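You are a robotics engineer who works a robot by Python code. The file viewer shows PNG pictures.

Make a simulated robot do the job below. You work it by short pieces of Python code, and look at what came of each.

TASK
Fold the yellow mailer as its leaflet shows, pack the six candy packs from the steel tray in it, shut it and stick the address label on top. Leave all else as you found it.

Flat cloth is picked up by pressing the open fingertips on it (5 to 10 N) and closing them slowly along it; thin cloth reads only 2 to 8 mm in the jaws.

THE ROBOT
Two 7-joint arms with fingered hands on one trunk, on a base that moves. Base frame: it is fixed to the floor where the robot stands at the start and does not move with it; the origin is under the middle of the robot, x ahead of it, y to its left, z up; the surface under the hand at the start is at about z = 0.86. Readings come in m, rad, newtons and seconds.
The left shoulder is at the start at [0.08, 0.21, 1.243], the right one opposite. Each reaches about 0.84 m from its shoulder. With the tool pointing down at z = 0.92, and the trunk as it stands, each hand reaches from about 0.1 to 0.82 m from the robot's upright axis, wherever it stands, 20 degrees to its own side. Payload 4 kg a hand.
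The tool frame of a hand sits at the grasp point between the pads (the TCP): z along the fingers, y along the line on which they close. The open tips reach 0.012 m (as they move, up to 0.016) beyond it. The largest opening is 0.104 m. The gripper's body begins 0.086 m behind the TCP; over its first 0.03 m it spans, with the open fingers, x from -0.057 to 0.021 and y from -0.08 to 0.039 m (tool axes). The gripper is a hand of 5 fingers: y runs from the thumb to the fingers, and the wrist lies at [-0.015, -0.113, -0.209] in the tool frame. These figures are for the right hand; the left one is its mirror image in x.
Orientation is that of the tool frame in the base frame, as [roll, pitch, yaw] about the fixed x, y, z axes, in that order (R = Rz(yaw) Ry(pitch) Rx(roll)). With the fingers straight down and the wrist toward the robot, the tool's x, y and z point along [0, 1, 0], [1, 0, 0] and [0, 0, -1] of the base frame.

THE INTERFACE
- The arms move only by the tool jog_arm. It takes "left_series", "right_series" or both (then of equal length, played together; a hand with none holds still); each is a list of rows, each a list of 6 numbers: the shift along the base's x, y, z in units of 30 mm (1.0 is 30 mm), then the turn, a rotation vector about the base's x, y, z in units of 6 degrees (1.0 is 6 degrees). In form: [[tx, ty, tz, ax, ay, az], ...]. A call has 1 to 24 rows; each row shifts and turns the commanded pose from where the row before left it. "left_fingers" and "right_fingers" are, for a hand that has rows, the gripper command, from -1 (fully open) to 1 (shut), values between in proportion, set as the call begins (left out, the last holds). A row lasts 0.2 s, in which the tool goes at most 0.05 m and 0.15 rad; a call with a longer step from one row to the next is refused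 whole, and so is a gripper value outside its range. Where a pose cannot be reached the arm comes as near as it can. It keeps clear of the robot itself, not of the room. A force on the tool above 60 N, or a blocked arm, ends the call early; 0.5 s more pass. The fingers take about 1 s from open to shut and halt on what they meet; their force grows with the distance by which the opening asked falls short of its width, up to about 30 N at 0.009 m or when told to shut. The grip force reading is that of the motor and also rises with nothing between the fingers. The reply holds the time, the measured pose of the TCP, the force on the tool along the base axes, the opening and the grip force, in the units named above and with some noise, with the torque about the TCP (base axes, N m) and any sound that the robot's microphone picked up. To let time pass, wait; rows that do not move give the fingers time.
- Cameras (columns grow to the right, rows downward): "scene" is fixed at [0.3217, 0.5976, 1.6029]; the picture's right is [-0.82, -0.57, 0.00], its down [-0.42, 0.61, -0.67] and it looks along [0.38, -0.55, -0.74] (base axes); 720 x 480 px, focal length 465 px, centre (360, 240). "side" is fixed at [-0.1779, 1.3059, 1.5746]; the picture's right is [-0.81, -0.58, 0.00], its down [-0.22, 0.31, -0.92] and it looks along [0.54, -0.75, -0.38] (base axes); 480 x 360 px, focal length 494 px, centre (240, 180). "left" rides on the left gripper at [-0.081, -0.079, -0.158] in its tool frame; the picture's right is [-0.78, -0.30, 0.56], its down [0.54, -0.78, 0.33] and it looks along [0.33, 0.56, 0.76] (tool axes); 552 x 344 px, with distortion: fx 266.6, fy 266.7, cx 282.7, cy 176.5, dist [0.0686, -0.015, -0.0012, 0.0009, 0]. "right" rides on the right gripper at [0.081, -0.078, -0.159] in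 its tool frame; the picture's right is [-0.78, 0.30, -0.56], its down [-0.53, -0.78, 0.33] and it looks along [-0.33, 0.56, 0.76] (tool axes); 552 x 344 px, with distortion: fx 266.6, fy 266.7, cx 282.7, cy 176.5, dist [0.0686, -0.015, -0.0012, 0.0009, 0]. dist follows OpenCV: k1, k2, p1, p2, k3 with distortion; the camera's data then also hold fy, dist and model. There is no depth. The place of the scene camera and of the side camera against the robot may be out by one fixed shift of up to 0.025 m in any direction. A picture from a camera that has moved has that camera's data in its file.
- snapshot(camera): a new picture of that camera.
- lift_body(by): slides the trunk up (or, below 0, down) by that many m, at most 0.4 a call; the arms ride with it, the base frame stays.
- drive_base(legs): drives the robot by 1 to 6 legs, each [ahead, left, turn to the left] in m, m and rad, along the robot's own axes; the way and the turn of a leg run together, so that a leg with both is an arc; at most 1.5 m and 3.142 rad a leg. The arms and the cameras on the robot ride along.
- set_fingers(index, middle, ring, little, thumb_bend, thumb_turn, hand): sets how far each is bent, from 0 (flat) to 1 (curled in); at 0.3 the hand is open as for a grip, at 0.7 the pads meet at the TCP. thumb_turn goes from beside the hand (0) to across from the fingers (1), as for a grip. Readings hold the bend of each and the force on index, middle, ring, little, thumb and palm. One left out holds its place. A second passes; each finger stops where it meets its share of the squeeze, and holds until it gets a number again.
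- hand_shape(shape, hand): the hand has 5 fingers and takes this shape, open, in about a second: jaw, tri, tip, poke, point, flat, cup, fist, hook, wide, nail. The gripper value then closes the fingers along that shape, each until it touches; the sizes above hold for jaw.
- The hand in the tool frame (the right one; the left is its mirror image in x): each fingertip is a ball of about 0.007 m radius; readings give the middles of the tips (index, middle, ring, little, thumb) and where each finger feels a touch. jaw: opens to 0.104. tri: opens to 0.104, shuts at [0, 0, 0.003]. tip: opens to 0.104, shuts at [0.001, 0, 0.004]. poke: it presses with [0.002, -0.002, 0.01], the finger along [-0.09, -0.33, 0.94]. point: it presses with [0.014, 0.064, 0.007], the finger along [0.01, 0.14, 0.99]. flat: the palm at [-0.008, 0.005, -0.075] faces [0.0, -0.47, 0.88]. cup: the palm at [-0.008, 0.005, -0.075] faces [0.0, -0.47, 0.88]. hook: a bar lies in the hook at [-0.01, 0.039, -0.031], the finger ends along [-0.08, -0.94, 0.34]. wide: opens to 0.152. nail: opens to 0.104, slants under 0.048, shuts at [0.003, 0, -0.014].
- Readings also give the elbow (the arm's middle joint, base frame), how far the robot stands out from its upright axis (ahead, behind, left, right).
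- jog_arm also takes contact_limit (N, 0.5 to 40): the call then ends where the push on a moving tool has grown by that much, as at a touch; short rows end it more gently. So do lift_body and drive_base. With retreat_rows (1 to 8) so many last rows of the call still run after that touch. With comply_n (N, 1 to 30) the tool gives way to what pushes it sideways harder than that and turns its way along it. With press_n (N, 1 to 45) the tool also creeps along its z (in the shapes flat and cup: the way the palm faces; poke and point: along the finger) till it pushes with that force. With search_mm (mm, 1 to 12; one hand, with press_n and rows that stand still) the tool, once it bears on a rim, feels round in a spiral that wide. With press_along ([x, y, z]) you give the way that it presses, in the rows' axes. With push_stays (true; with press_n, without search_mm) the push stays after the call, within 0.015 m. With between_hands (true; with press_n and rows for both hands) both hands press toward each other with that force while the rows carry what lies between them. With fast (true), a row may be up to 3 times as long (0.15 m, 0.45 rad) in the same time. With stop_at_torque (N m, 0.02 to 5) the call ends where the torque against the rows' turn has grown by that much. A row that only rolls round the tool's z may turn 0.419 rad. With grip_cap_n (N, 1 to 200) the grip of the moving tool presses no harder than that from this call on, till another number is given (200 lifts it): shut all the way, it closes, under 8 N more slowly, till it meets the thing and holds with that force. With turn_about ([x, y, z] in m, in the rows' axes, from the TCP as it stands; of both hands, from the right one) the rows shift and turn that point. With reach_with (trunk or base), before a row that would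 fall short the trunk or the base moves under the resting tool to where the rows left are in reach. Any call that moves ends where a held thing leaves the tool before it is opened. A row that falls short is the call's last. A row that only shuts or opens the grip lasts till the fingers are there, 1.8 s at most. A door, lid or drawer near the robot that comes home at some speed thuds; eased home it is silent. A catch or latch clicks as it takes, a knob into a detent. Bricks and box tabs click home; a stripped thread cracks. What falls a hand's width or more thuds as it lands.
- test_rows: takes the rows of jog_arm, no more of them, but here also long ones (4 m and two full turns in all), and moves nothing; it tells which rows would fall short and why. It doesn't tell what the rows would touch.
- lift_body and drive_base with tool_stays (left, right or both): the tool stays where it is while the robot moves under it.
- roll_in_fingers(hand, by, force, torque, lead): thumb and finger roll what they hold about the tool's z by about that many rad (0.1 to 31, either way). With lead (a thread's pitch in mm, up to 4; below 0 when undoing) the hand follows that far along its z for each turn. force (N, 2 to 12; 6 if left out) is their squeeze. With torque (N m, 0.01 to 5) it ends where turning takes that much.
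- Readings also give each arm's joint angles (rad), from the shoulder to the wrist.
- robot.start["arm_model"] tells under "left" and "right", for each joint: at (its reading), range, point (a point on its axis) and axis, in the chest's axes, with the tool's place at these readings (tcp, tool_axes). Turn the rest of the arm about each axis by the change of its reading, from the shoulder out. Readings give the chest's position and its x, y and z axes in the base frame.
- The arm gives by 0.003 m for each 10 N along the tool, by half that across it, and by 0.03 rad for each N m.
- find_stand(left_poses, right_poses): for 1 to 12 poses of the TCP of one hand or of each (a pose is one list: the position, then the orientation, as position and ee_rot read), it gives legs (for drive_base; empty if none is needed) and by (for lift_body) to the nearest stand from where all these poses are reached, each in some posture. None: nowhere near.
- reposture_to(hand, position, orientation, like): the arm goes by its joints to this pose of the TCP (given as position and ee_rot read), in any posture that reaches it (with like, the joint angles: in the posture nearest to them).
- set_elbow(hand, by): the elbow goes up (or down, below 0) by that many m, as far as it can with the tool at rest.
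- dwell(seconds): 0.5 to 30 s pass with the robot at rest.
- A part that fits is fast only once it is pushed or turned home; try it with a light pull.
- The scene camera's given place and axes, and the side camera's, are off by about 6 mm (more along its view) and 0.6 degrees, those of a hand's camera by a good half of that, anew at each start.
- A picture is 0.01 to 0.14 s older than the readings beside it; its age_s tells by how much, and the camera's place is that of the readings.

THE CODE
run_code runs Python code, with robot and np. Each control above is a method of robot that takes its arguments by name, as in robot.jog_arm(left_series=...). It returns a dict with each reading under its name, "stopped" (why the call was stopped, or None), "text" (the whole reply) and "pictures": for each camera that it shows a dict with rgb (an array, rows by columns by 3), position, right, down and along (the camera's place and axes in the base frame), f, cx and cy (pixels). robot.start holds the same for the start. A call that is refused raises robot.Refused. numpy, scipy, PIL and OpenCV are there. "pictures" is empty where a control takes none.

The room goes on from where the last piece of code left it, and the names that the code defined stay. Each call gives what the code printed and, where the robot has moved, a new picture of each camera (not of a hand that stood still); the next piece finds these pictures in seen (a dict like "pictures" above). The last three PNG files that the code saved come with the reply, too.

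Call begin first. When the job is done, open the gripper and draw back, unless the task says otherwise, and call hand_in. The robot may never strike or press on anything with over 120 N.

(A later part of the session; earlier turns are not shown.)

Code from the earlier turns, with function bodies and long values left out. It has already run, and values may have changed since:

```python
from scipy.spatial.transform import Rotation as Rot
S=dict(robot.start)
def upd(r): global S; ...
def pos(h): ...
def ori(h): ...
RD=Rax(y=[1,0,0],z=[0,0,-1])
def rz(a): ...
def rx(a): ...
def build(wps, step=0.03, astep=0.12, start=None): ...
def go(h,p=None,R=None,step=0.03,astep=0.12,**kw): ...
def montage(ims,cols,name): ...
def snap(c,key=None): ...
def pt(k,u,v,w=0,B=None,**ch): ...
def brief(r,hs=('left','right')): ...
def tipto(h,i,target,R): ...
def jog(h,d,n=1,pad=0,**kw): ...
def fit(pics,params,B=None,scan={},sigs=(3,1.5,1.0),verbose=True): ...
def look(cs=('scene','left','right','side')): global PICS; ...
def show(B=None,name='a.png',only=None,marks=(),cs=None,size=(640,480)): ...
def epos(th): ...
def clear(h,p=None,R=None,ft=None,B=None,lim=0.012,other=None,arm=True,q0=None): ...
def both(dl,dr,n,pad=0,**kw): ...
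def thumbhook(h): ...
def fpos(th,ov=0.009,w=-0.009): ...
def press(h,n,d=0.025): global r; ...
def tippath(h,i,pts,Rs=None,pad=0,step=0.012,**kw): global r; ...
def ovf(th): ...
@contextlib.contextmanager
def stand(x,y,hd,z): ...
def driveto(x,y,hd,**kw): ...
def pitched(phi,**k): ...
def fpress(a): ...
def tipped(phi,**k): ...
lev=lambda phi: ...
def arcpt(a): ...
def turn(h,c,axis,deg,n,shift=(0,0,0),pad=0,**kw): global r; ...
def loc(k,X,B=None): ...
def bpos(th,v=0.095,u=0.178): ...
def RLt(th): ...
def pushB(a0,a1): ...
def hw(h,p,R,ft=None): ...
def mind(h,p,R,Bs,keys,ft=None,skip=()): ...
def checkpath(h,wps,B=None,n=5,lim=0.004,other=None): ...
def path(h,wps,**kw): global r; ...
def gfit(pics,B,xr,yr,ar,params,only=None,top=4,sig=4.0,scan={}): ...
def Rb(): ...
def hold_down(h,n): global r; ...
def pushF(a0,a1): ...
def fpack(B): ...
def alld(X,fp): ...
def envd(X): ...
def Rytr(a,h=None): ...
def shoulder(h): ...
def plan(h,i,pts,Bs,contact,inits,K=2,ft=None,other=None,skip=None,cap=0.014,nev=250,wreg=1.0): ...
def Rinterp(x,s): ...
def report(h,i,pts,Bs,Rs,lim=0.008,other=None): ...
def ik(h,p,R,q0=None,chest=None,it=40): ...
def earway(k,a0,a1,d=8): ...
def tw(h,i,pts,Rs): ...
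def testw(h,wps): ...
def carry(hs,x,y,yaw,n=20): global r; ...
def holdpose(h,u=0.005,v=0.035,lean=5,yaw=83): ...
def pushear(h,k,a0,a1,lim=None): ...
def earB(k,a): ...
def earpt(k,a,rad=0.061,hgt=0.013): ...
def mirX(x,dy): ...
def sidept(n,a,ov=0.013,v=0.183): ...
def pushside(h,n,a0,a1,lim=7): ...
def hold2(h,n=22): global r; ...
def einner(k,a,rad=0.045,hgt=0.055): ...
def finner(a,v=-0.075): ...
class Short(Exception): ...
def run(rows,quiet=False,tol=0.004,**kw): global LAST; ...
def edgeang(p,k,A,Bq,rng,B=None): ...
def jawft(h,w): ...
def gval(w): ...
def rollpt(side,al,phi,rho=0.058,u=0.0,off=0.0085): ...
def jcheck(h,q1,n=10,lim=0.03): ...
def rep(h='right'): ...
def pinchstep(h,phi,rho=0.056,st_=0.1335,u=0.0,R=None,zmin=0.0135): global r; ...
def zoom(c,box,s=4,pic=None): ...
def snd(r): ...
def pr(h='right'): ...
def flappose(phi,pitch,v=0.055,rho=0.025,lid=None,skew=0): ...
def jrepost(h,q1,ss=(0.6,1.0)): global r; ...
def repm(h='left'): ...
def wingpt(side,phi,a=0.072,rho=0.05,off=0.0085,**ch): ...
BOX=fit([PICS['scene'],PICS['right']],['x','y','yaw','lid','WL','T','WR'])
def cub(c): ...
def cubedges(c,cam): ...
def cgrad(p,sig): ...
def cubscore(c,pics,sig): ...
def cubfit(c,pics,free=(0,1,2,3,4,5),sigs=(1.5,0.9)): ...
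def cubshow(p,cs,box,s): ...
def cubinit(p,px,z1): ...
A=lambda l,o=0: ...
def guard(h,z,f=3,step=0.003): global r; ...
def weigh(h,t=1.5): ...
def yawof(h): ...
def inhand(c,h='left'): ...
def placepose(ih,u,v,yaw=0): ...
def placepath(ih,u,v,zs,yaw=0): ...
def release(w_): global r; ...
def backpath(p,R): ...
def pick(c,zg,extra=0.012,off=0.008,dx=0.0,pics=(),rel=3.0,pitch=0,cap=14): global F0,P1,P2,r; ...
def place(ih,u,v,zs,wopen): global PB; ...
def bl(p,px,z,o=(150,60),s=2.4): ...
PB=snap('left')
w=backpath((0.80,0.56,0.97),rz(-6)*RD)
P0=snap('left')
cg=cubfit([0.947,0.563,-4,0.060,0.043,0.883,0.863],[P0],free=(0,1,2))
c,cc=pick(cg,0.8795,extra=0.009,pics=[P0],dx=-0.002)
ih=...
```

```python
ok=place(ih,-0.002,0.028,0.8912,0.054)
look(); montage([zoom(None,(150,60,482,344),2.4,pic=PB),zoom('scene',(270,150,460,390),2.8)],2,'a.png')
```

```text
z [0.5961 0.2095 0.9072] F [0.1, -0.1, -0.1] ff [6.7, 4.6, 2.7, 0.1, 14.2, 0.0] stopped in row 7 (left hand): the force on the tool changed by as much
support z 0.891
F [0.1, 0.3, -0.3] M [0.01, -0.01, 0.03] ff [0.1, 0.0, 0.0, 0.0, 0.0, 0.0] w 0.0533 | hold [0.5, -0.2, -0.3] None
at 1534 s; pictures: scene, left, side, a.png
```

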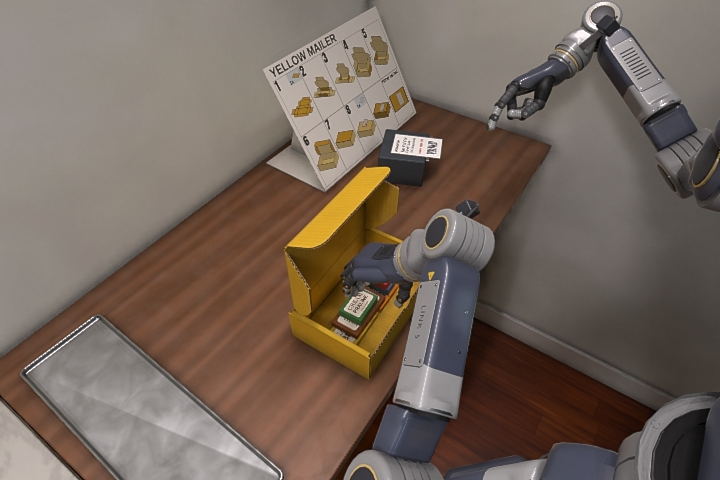

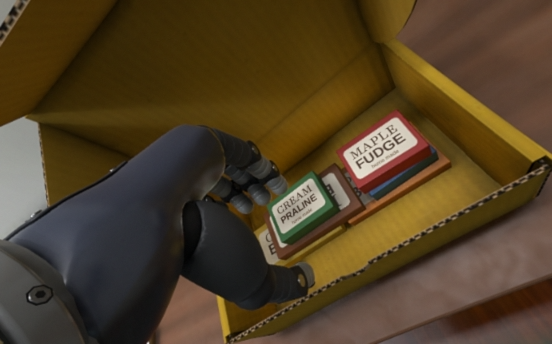

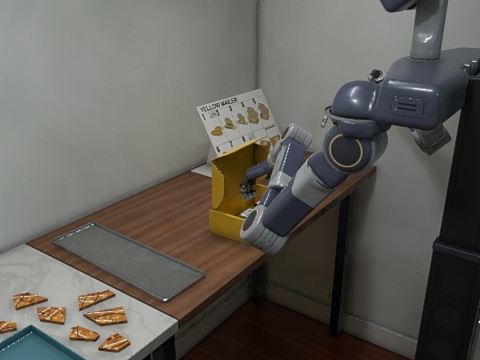

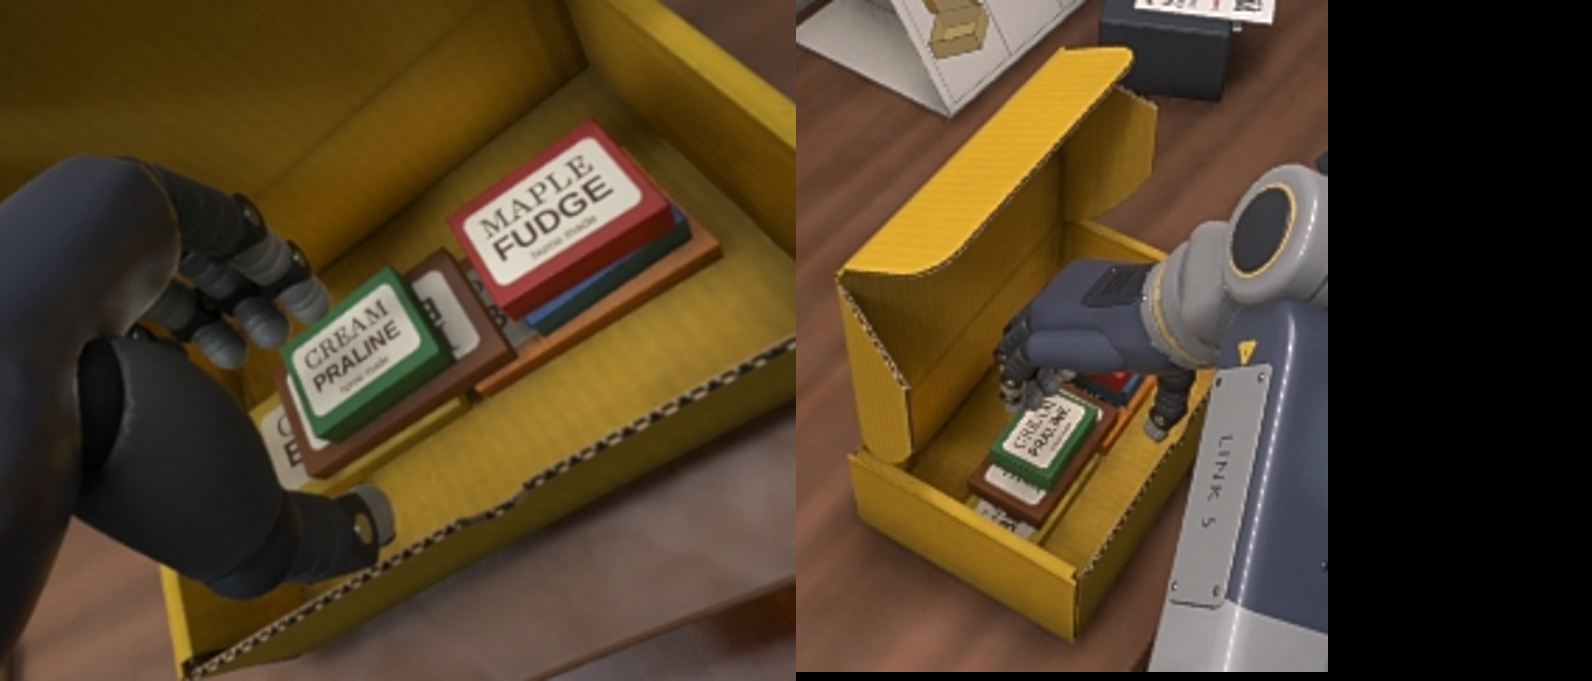

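```python
w=[(np.array([0.53,0.30,0.985]),RD),(np.array([0.55,0.45,1.05]),rz(-35)*RD)]
checkpath('left',w,lim=0.01); path('left',w,step=0.022)
go('right',(0.58,-0.05,1.07),ori('right'),step=0.025,quiet=True)
rr=driveto(0.05,0.185,2); brief(rr); print(S['left_joint angles'],S['right_joint angles'])
look(); B1=fit([PICS['scene'],PICS['left'],PICS['right']],['x','y','yaw','F','B','lid','WL','T','WR']); show(B1)
```

```text
stand [0.0516, 0.1831, 0.036] [0.0522, 0.1815, 1.2727] None
t 1540.6 stopped: None
  left [0.4946, 0.4053, 1.0478] [-179.8, -0.1, 57.2] F [0.5, 0.0, -0.5] w 0.054 ff [0.0, 0.0, 0.0, 0.0, 0.0, 0.0] elb [0.21, 0.57, 1.04]
  right [0.5392, -0.1011, 1.0706] [174.4, -42.9, 124.0] F [0.3, 0.1, 0.6] w 0.0002 ff [0.1, 0.0, 0.0, 0.0, 0.1, 0.1] elb [0.23, -0.26, 1.1]
[0.969, 0.744, -0.899, 1.981, 0.935, -1.684, -0.157] [1.168, 1.004, -0.949, 1.257, 1.784, -1.609, -0.293]
fit {'x': 0.5959, 'y': 0.1894, 'yaw': 2.3, 'F': 88.8, 'B': 86.8, 'lid': 4.8, 'WL': 71.0, 'T': 62.1, 'WR': 76.5} score 339.3
at 1541 s; pictures: scene, right, left, side, a.png
```

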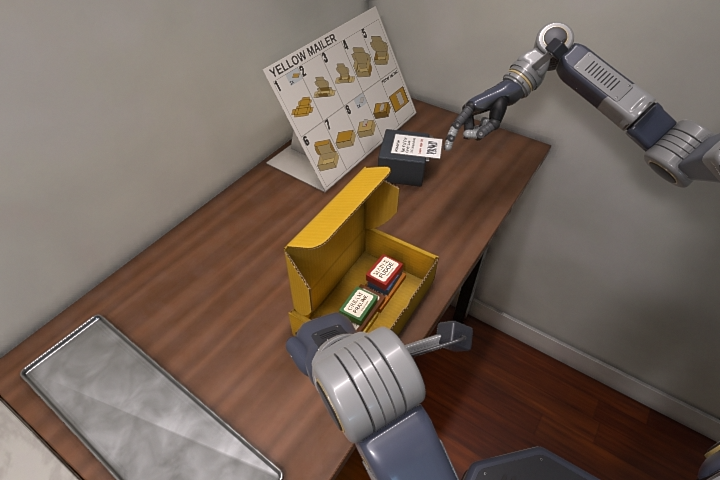

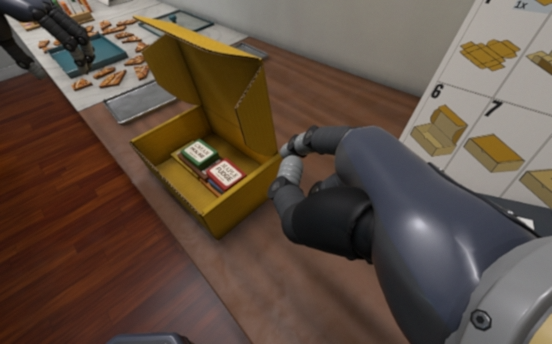

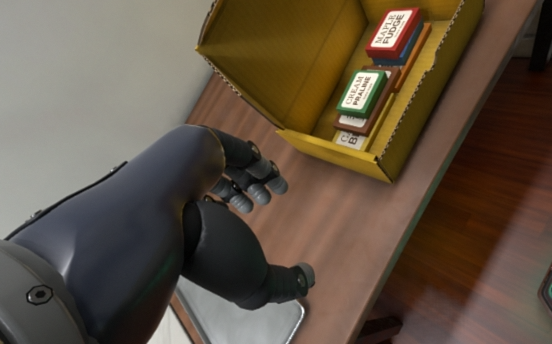

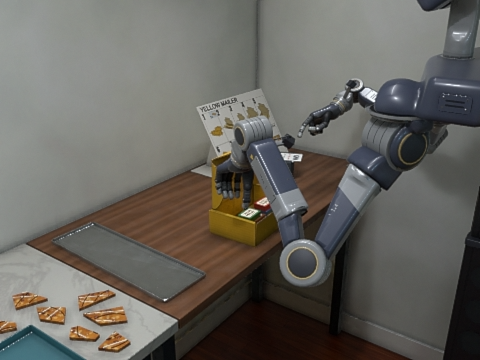

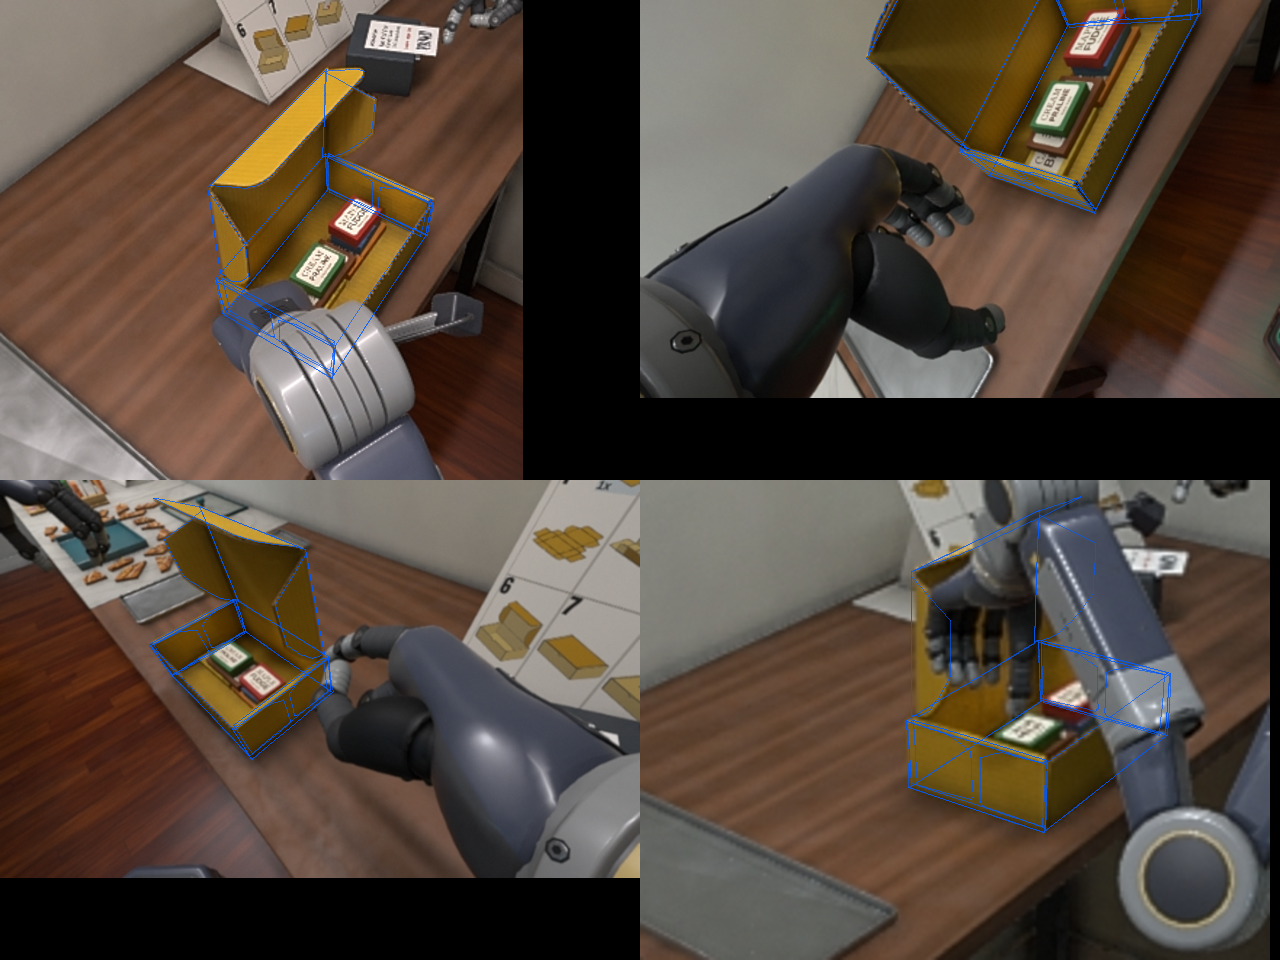

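```python
BOX.update(x=0.596,y=0.1885,yaw=2.3,F=88.7,B=87.0,lid=4.8,WL=70.5,T=62,WR=76)
r=jog('left',(0,0,0),n=5,left_fingers=-1); FTL=np.array(S['left_fingertips']); print(FTL)
def twopt(ft,i,Xi,j,Xj,beta,ref=(0,0,-1)):
    a=ft[i]-ft[j]; a/=np.linalg.norm(a); A_=Xi-Xj; A_/=np.linalg.norm(A_)
    zt=np.array([0,0,1.0]); zt-=a*(zt@a); zt/=np.linalg.norm(zt); zw=np.array(ref,float); zw-=A_*(zw@A_); zw/=np.linalg.norm(zw)
    R0=Rot.from_matrix(np.c_[A_,zw,np.cross(A_,zw)]@np.c_[a,zt,np.cross(a,zt)].T); R=Rot.from_rotvec(A_*np.radians(beta))*R0
    return Xi-R.apply(ft[i]),R
def Bth(th,**k): return dict(BOX,lid=180-BOX['B']-th,**k)
def closeL(th,beta,phi=None,psi=94,rho=0.012,a=0.100,d=0.046,lift=0.0):
    phi=62+8*min(1,(88-th)/14) if phi is None else phi
    B_=Bth(th,T=phi,WL=psi,WR=psi); Xt=pt('WL',0.151+a,0.1122+d,-0.009,B=B_); gap=np.linalg.norm(FTL[0]-FTL[4])
    X0=pt('T',0.304+rho,0,-0.0085-lift,B=B_); ev=Rb().apply([0,1,0]); dv=(Xt-X0)@ev; perp=np.linalg.norm(Xt-X0-dv*ev)
    Xi=X0+ev*(dv-np.sqrt(gap**2-perp**2)); p,R=twopt(FTL,0,Xi,4,Xt,beta); return p,R,B_
for beta in (-20,0,15,30,45):
    for th in (88,70,52):
        p,R,B_=closeL(th,beta); print(beta,th,p.round(3),R.as_matrix()[:,2].round(2),clear('left',p,R,ft=FTL,B=B_,lim=0.012),clear.q.round(1))
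```

```text
[[-0.0057  0.0583  0.0033]
 [ 0.0119  0.0591  0.0051]
 [ 0.0282  0.0585  0.    ]
 [ 0.0434  0.0563 -0.0186]
 [-0.0008 -0.0592  0.001 ]]
-20 88 [0.647 0.266 1.067] [-0.07 -0.65 -0.76] WL/tD:0 T/iD:0 lid/mD:3 [ 0.4  1.  -0.6  0.8  1.8 -1.4 -1.1]
-20 70 [0.608 0.263 1.05 ] [-0.22 -0.66 -0.72] lid/mD:-3 T/mD:-3 WL/tD:0 [ 0.3  1.  -0.7  0.7  1.9 -1.6 -1.3]
-20 52 [0.576 0.261 1.022] [-0.38 -0.59 -0.71] lid/mD:-8 T/mD:-7 WL/tD:-0 [ 0.2  1.1 -0.7  0.4  2.  -1.9 -1.5]
0 88 [0.647 0.266 1.068] [ 0.25 -0.53 -0.81] WL/tD:0 T/iD:0 lid/iD:6 [ 0.5  0.8 -0.7  1.3  1.6 -1.1 -1. ]
0 70 [0.607 0.263 1.051] [ 0.12 -0.63 -0.76] T/iD:-0 WL/tD:0 lid/mD:1 [ 0.5  0.8 -0.7  1.2  1.8 -1.3 -1.3]
0 52 [0.575 0.261 1.023] [-0.05 -0.65 -0.76] lid/mD:-4 T/mD:-4 WL/tD:-0 [ 0.5  0.9 -0.8  1.   1.9 -1.6 -1.5]
15 88 [0.646 0.267 1.069] [ 0.48 -0.41 -0.78] WL/tD:0 T/iD:0 lid/iD:6 [ 0.6  0.7 -0.8  1.5  1.4 -0.9 -1. ]
15 70 [0.606 0.264 1.052] [ 0.37 -0.56 -0.74] T/iD:-0 WL/tD:0 lid/mD:3 [ 0.7  0.7 -0.8  1.4  1.7 -1.1 -1.3]
15 52 [0.575 0.262 1.024] [ 0.21 -0.65 -0.73] lid/mD:-1 T/mD:-1 WL/tD:-0 [ 0.6  0.7 -0.8  1.2  1.8 -1.4 -1.5]
30 88 [0.645 0.266 1.069] [ 0.67 -0.25 -0.7 ] T/iM:-0 WL/tD:0 lid/iD:6 [ 0.7  0.6 -1.   1.7  1.1 -0.7 -0.9]
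30 70 [0.606 0.264 1.052] [ 0.6  -0.46 -0.66] T/iD:-0 WL/tD:0 lid/mD:6 [ 0.8  0.5 -0.9  1.6  1.5 -0.9 -1.4]
30 52 [0.574 0.262 1.024] [ 0.46 -0.6  -0.66] T/iD:-0 WL/tD:0 lid/mD:2 [ 0.8  0.5 -0.9  1.5  1.8 -1.2 -1.6]
45 88 [0.644 0.266 1.069] [ 0.82 -0.08 -0.57] T/iP:-9 WL/tM:-2 lid/iD:6 [ 0.8  0.5 -1.2  1.8  0.6 -0.5 -0.7]
45 70 [0.605 0.264 1.052] [ 0.78 -0.32 -0.54] T/iD:-0 WL/tD:0 lid/iD:6 [ 1.   0.4 -1.2  1.7  1.4 -0.6 -1.5]
45 52 [0.573 0.263 1.025] [ 0.67 -0.51 -0.53] T/iD:-0 WL/tD:-0 lid/mD:5 [ 1.   0.4 -1.   1.6  1.7 -1.  -1.9]
at 1547 s; pictures: scene, left, side
```

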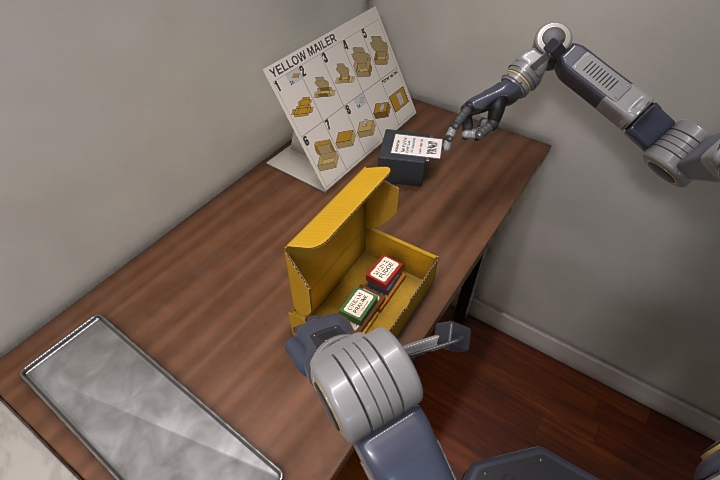

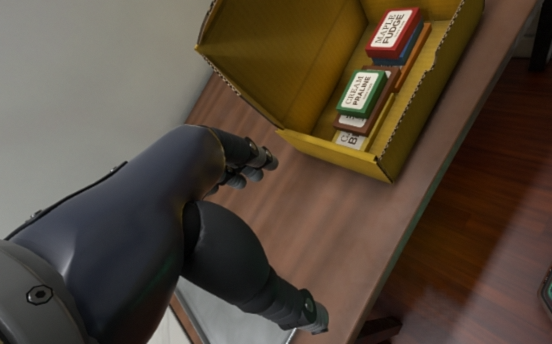

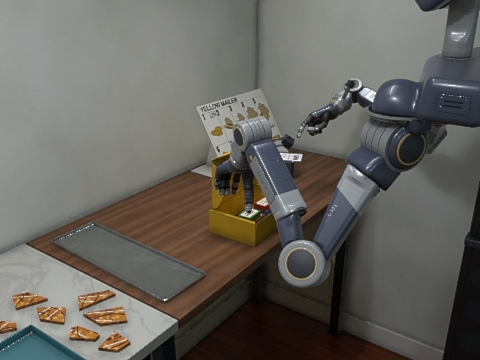

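```python
def betaf(th): return float(np.interp(th,[40,52,70,88],[38,32,20,10]))
RR=Rb()*Rytr([30,5,42])
def closeR(th,psi=94,a=0.088,d=0.047):
    B_=Bth(th,WR=psi,WL=94,T=68); X=pt('WR',0.151+a,-(0.1122+d),-0.0088,B=B_); return tipto('right',0,X,RR),RR,B_
for th in (88,70,52):
    p,R,B_=closeR(th); pl,Rl,_=closeL(th,betaf(th)); print(th,p.round(3),clear('right',p,R,B=B_,lim=0.02,other=(pl,Rl)),clear.q.round(1))
ev=Rb().apply([0,1,0]); pl,Rl,_=closeL(88.2,10,phi=62); pr_,_,_=closeR(88.2)
wl=[(np.array([0.56,0.42,1.10]),Rl),(pl+ev*0.06+[0,0,0.035],Rl),(pl+ev*0.028+[0,0,0.010],Rl)]
wr=[(pr_-ev*0.07+[-0.02,0,0.02],RR),(pr_-ev*0.024,RR)]
checkpath('left',wl,lim=0.008); testw('left',wl); checkpath('right',wr,lim=0.008); testw('right',wr)
```

```text
88 [0.583 0.033 1.006] WR/iD:0 [ 0.9  0.9 -1.1  1.3  1.6 -1.3 -0.2]
70 [0.559 0.032 0.986] WR/iD:0 [ 1.   0.8 -1.1  1.4  1.6 -1.3 -0.2]
52 [0.542 0.032 0.96 ] WR/iD:0 [ 1.1  0.7 -1.1  1.4  1.5 -1.3 -0.3]
   left 2 1.0 WL/tD:7
every row is in reach
every row is in reach
at 1550 s; pictures: scene, side
```

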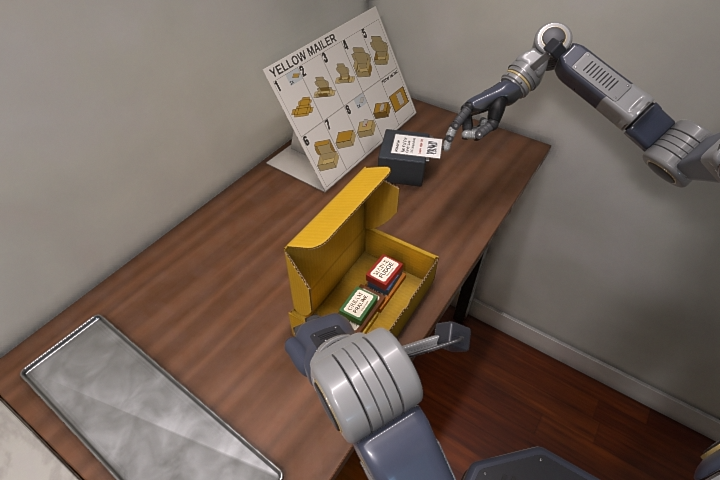

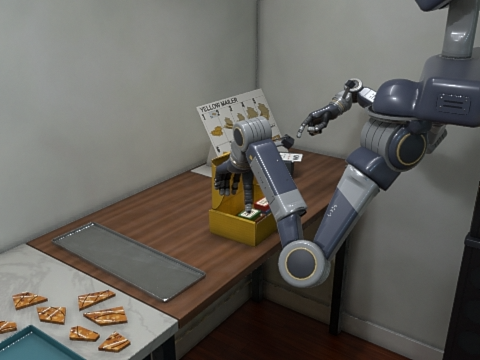

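```python
path('left',wl,step=0.018); path('right',wr,step=0.018)
def two(wps,step=0.004,astep=0.05,**kw):
    global r
    r=run(build([{'left':a,'right':b_} for a,b_ in wps],step,astep),quiet=True,**kw)
    print('L',S['left_ft_force'],S['left_finger forces'],'R',S['right_ft_force'],S['right_finger forces'],r['stopped']); snd(r)
two([((pl+[0,0,0.004],Rl),(pr_,RR))])
two([((pl,Rl),(pr_,RR))])
look(); B1=fit([PICS['scene'],PICS['left'],PICS['right']],['x','y','yaw','lid','WL','T','WR'],B=dict(BOX,WL=94,WR=94)); show(B1)
```

```text
L [0.0, 2.3, -1.1] [0.0, 0.0, 0.0, 0.1, 1.5, 0.0] R [-0.4, -1.1, -0.2] [1.1, 0.0, 0.0, 0.1, 0.0, 0.1] None
L [-0.3, 1.6, 1.0] [0.0, 0.0, 0.0, 0.0, 1.7, 0.0] R [-0.5, -0.9, -0.2] [1.1, 0.0, 0.1, 0.1, 0.0, 0.0] None
fit {'x': 0.5964, 'y': 0.1879, 'yaw': 2.4, 'lid': 4.8, 'WL': 99.3, 'T': 62.4, 'WR': 87.3} score 310.0
at 1562 s; pictures: scene, right, left, side, a.png
```

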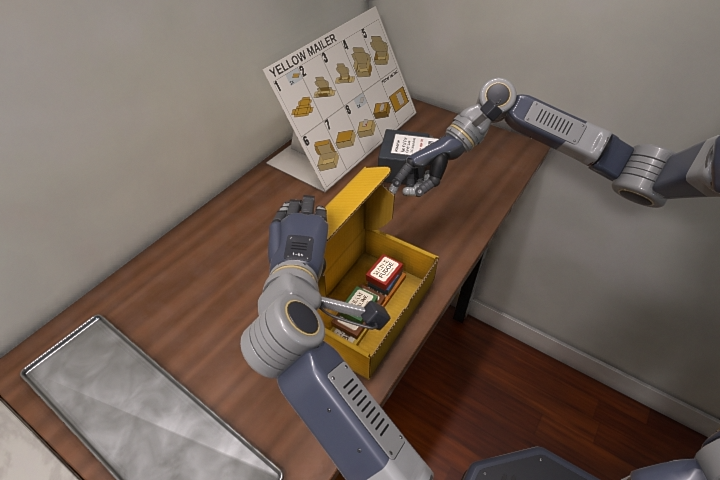

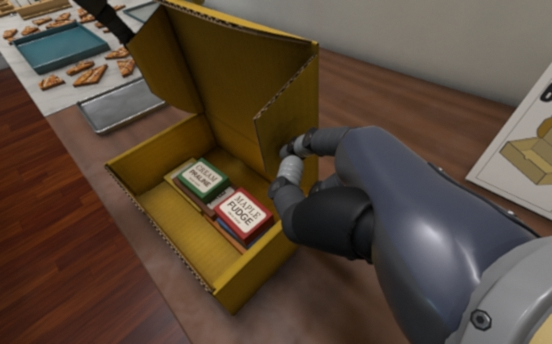

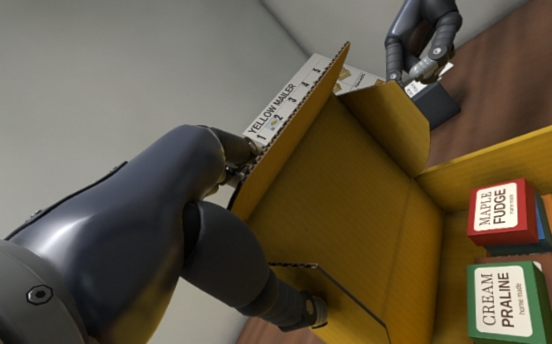

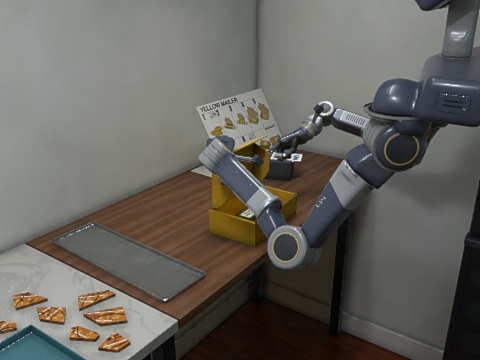

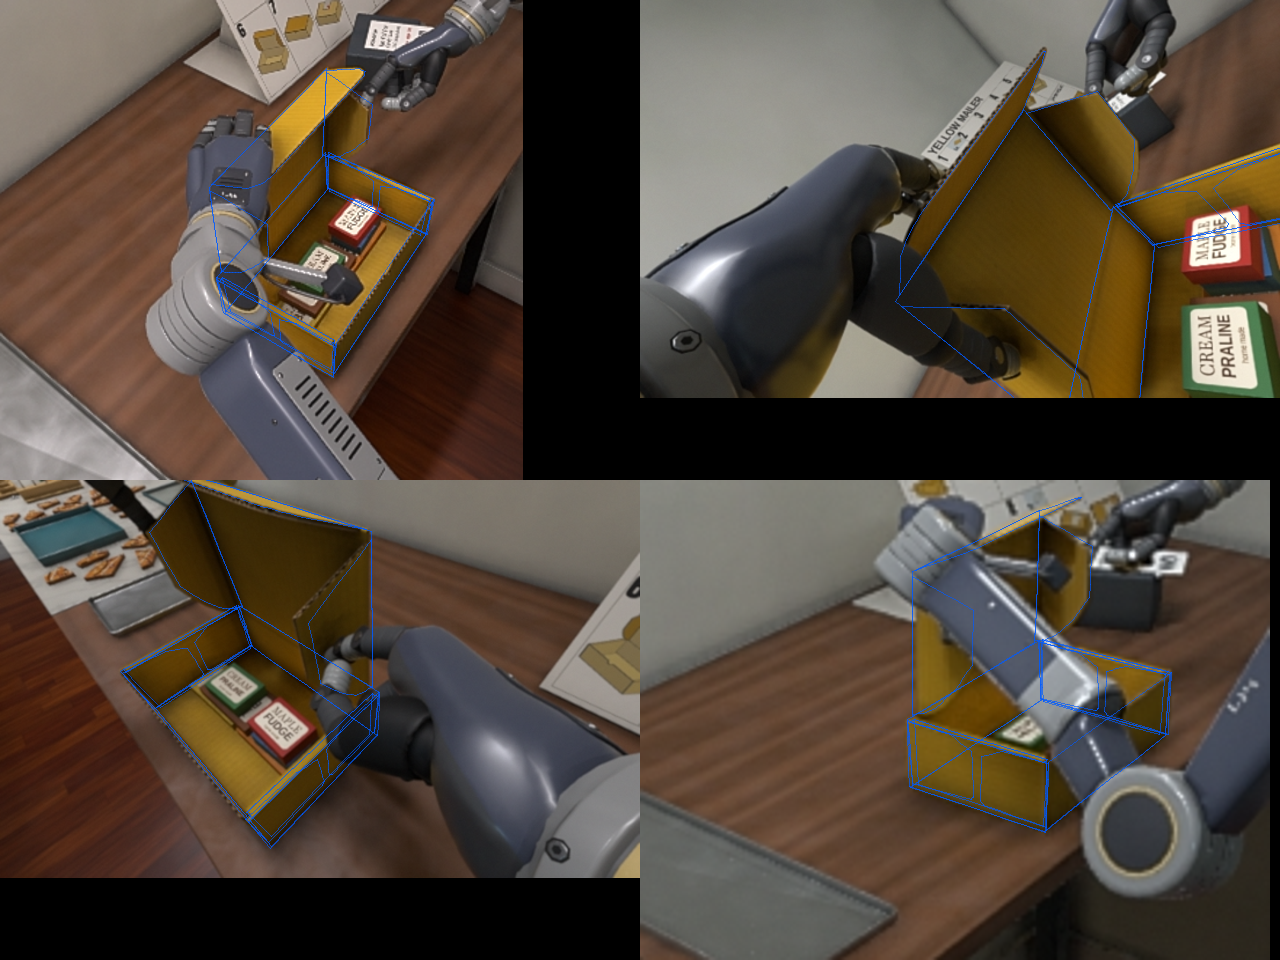

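```python
def arc(ths,psiL=90.5,psiR=92):
    for th in ths:
        pl,Rl,_=closeL(th,betaf(th),psi=psiL); pr_,Rr,_=closeR(th,psi=psiR); print(th,end=' '); two([((pl,Rl),(pr_,Rr))])
        if r['stopped'] or np.linalg.norm(S['left_ft_force'])>14: print('halt'); return False
    return True
arc([86,82,78,73,68])
look(); B1=fit([PICS['scene'],PICS['left'],PICS['right']],['x','y','yaw','B','lid','WL','T','WR'],B=Bth(68,WL=96,WR=96,T=68),scan={'lid':(10,40,1.5)}); show(B1); print('theta',180-B1['B']-B1['lid'],S['left_touch'])
```

```text
86 L [0.4, 1.1, -0.2] [0.0, 0.0, 0.0, 0.0, 1.5, 0.0] R [-0.5, -0.2, 0.5] [0.8, 0.0, 0.0, 0.0, 0.0, 0.1] None
82 L [0.9, 1.6, 1.0] [0.9, 0.1, 0.0, 0.0, 1.0, 0.0] R [0.0, -0.7, 0.2] [0.6, 0.1, 0.1, 0.0, 0.0, 0.0] None
78 L [-1.2, -1.8, 5.2] [5.9, 0.0, 0.0, 0.0, 1.3, 0.0] R [-0.4, -1.1, -0.3] [1.1, 0.1, 0.0, 0.0, 0.1, 0.0] None
73 L [-1.0, -0.7, 6.2] [6.1, 0.1, 0.0, 0.0, 1.1, 0.0] R [-1.2, -1.2, -0.1] [0.9, 0.0, 0.1, 0.1, 0.0, 0.1] None
68 L [-2.3, 0.4, 9.1] [8.9, 0.1, 0.0, 0.0, 1.2, 0.0] R [0.8, -1.2, -0.5] [0.8, 0.0, 0.0, 0.0, 0.1, 0.1] None
fit {'x': 0.595, 'y': 0.1895, 'yaw': 2.6, 'B': 88.2, 'lid': 24.0, 'WL': 98.6, 'T': 66.3, 'WR': 89.0} score 308.3
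theta 67.80033333037875 [[-0.0069, 0.0536, 0.0061], None, None, None, [-0.0035, -0.05, 0.0059]]
at 1572 s; pictures: scene, right, left, side, a.png
```

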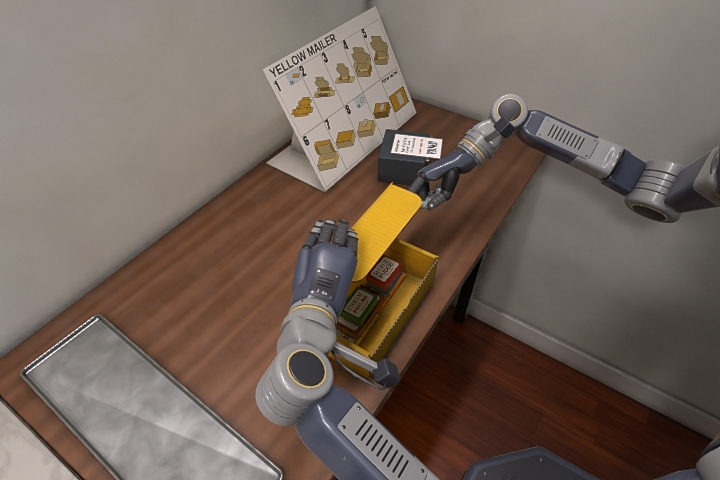

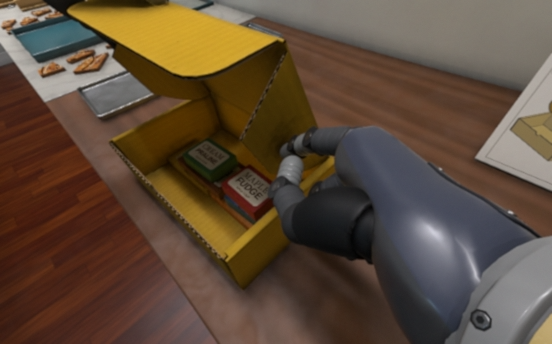

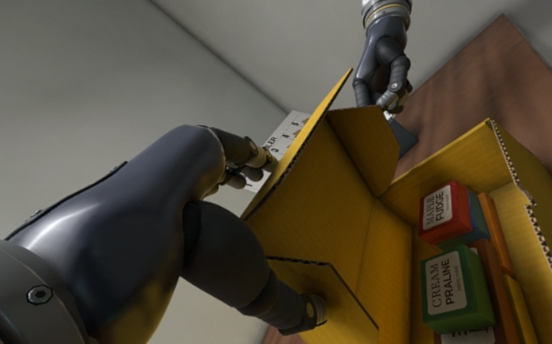

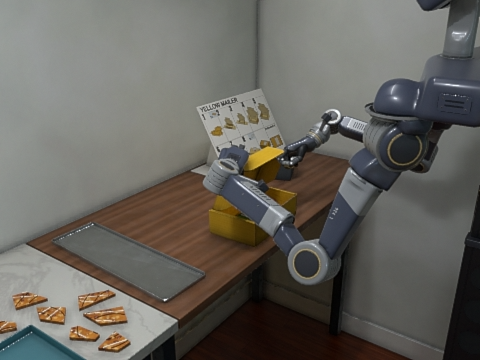

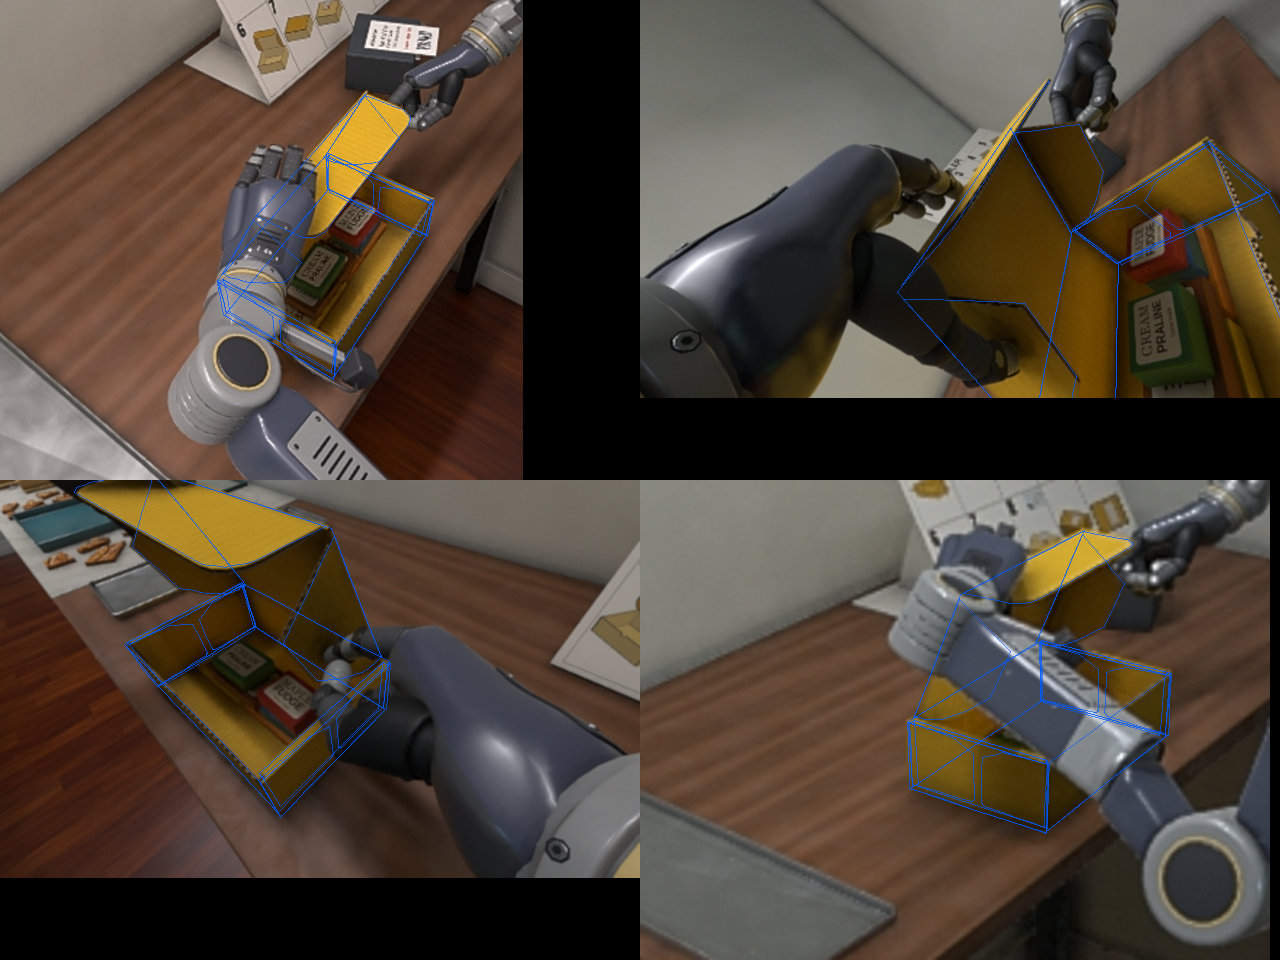

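```python
def arc(ths,psiL=90.5,psiR=95,phi=66):
    for th in ths:
        pl,Rl,_=closeL(th,betaf(th),psi=psiL,phi=phi); pr_,Rr,_=closeR(th,psi=psiR); print(th,end=' '); two([((pl,Rl),(pr_,Rr))])
        if r['stopped'] or np.linalg.norm(S['left_ft_force'])>14: print('halt'); return False
    return True
arc([65,61,57,53,49])
look(); B1=fit([PICS['scene'],PICS['left'],PICS['right']],['x','y','yaw','B','lid','WL','T','WR'],B=Bth(49,WL=96,WR=94,T=68),scan={'lid':(30,55,1.5)}); show(B1); print('theta',180-B1['B']-B1['lid'],S['left_touch'])
```

```text
65 L [-4.0, -0.3, 9.6] [9.4, 0.1, 0.1, 0.1, 1.1, 0.0] R [-0.2, -2.1, 0.3] [1.3, 0.0, 0.0, 0.0, 0.1, 0.0] None
61 L [-3.7, -0.4, 9.6] [9.5, 0.1, 0.1, 0.1, 1.0, 0.1] R [0.3, -0.4, 0.0] [0.8, 0.0, 0.0, 0.1, 0.0, 0.0] None
57 L [-3.2, -0.4, 7.4] [8.6, 0.1, 0.0, 0.0, 1.3, 0.0] R [0.0, -1.4, 0.0] [1.3, 0.0, 0.0, 0.1, 0.0, 0.1] None
53 L [-3.5, 0.6, 7.7] [9.6, 0.0, 0.1, 0.1, 1.5, 0.0] R [-0.6, -1.2, -0.3] [1.0, 0.0, 0.0, 0.1, 0.0, 0.0] None
49 L [-1.9, 1.3, 4.3] [6.1, 0.0, 0.1, 0.1, 1.3, 0.0] R [-0.8, -0.7, 0.1] [0.9, 0.0, 0.0, 0.0, 0.0, 0.0] None
fit {'x': 0.6036, 'y': 0.1888, 'yaw': 2.8, 'B': 88.2, 'lid': 46.3, 'WL': 100.8, 'T': 65.2, 'WR': 97.2} score 274.1
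theta 45.507573814582656 [[-0.0058, 0.05, 0.008], None, None, None, [-0.0014, -0.0513, 0.0052]]
at 1582 s; pictures: scene, right, left, side, a.png
```

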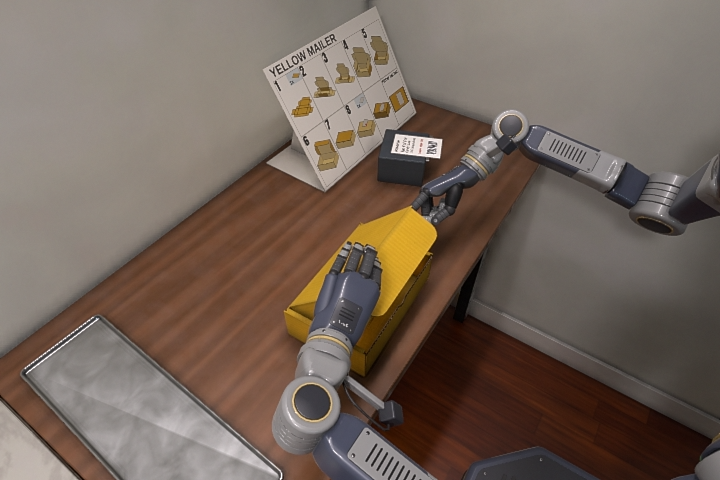

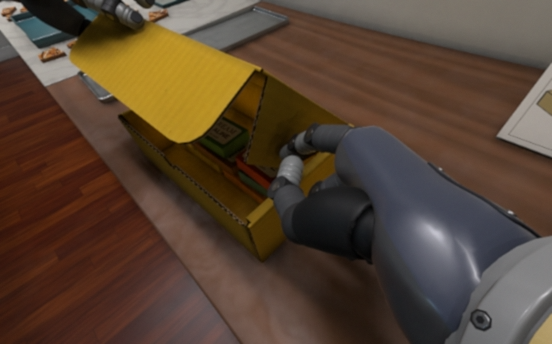

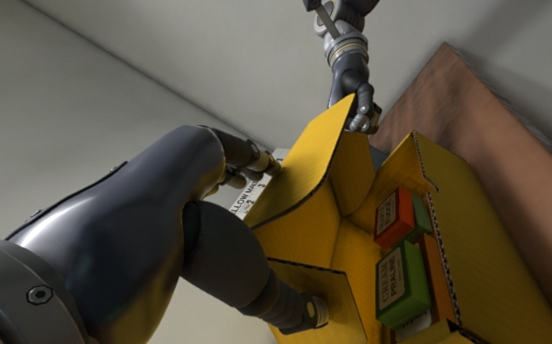

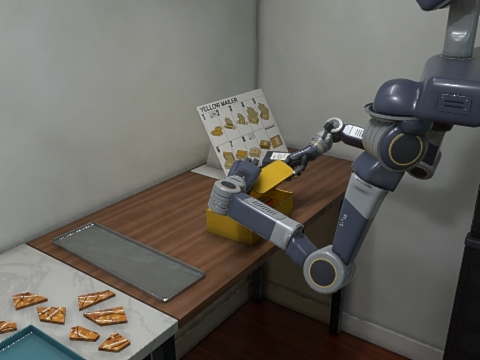

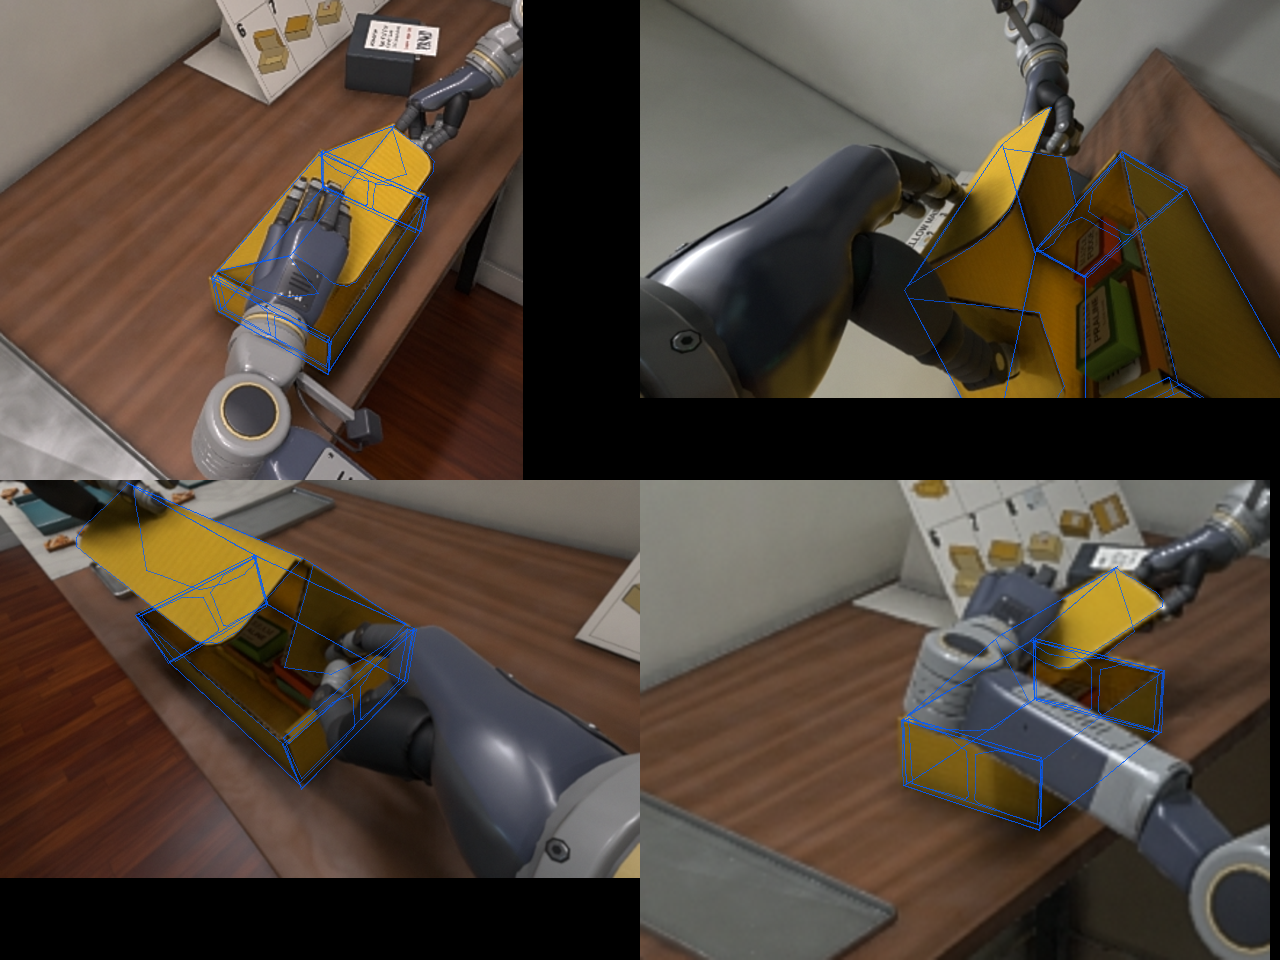

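```python
BOX.update({k:B1[k] for k in('x','y','yaw','B','lid','T')}); BOX.update(WL=96,WR=89)
ev=Rb().apply([0,1,0])
go('right',pos('right')-ev*0.035,step=0.005,quiet=True); go('right',pos('right')-ev*0.03+[0.02,0,0.07],step=0.015,quiet=True); print(S['left_ft_force'],S['left_finger forces'])
r=upd(robot.hand_shape(shape='jaw',hand='right')); r=jog('right',(0,0,0),n=5,right_fingers=-1); FTR=np.array(S['right_fingertips'])
look(); B1=fit([PICS['scene'],PICS['left'],PICS['right']],['x','y','yaw','lid','WL','T','WR']); show(B1); print('theta',180-B1['B']-B1['lid'])
BOX.update({k:B1[k] for k in('x','y','yaw','lid','T')})
RP=Rb()*rx(12)*rz(85)*RD
def pushR(th,off=0.0085,a=0.128,v=-0.05):
    B_=Bth(th,WL=89,WR=89); X=pt('lid',0.151+a,v,-off,B=B_); return tipto('right',0,X,RP),RP,B_
th0=180-BOX['B']-BOX['lid']
wr=[(pushR(th0,0.04)[0]+[0,-0.05,0.04],RP),(pushR(th0,0.03)[0],RP),(pushR(th0,0.012)[0],RP)]
checkpath('right',wr,lim=0.01); testw('right',wr)
for th in (40,30,18): p,R,B_=pushR(th); print(th,clear('right',p,R,B=B_,lim=0.01))
```

```text
[-2.6, 1.0, 4.7] [5.4, 0.0, 0.0, 0.0, 1.1, 0.0]
fit {'x': 0.6045, 'y': 0.1903, 'yaw': 3.5, 'lid': 46.8, 'WL': 100.9, 'T': 67.0, 'WR': 85.7} score 301.2
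theta 45.00498036853388
   right 2 0.8 lid/iD:7
   right 2 1.0 lid/iD:3
every row is in reach
40 lid/iD:0
30 lid/iD:0
18 lid/iD:0
at 1593 s; pictures: scene, right, side, a.png
```

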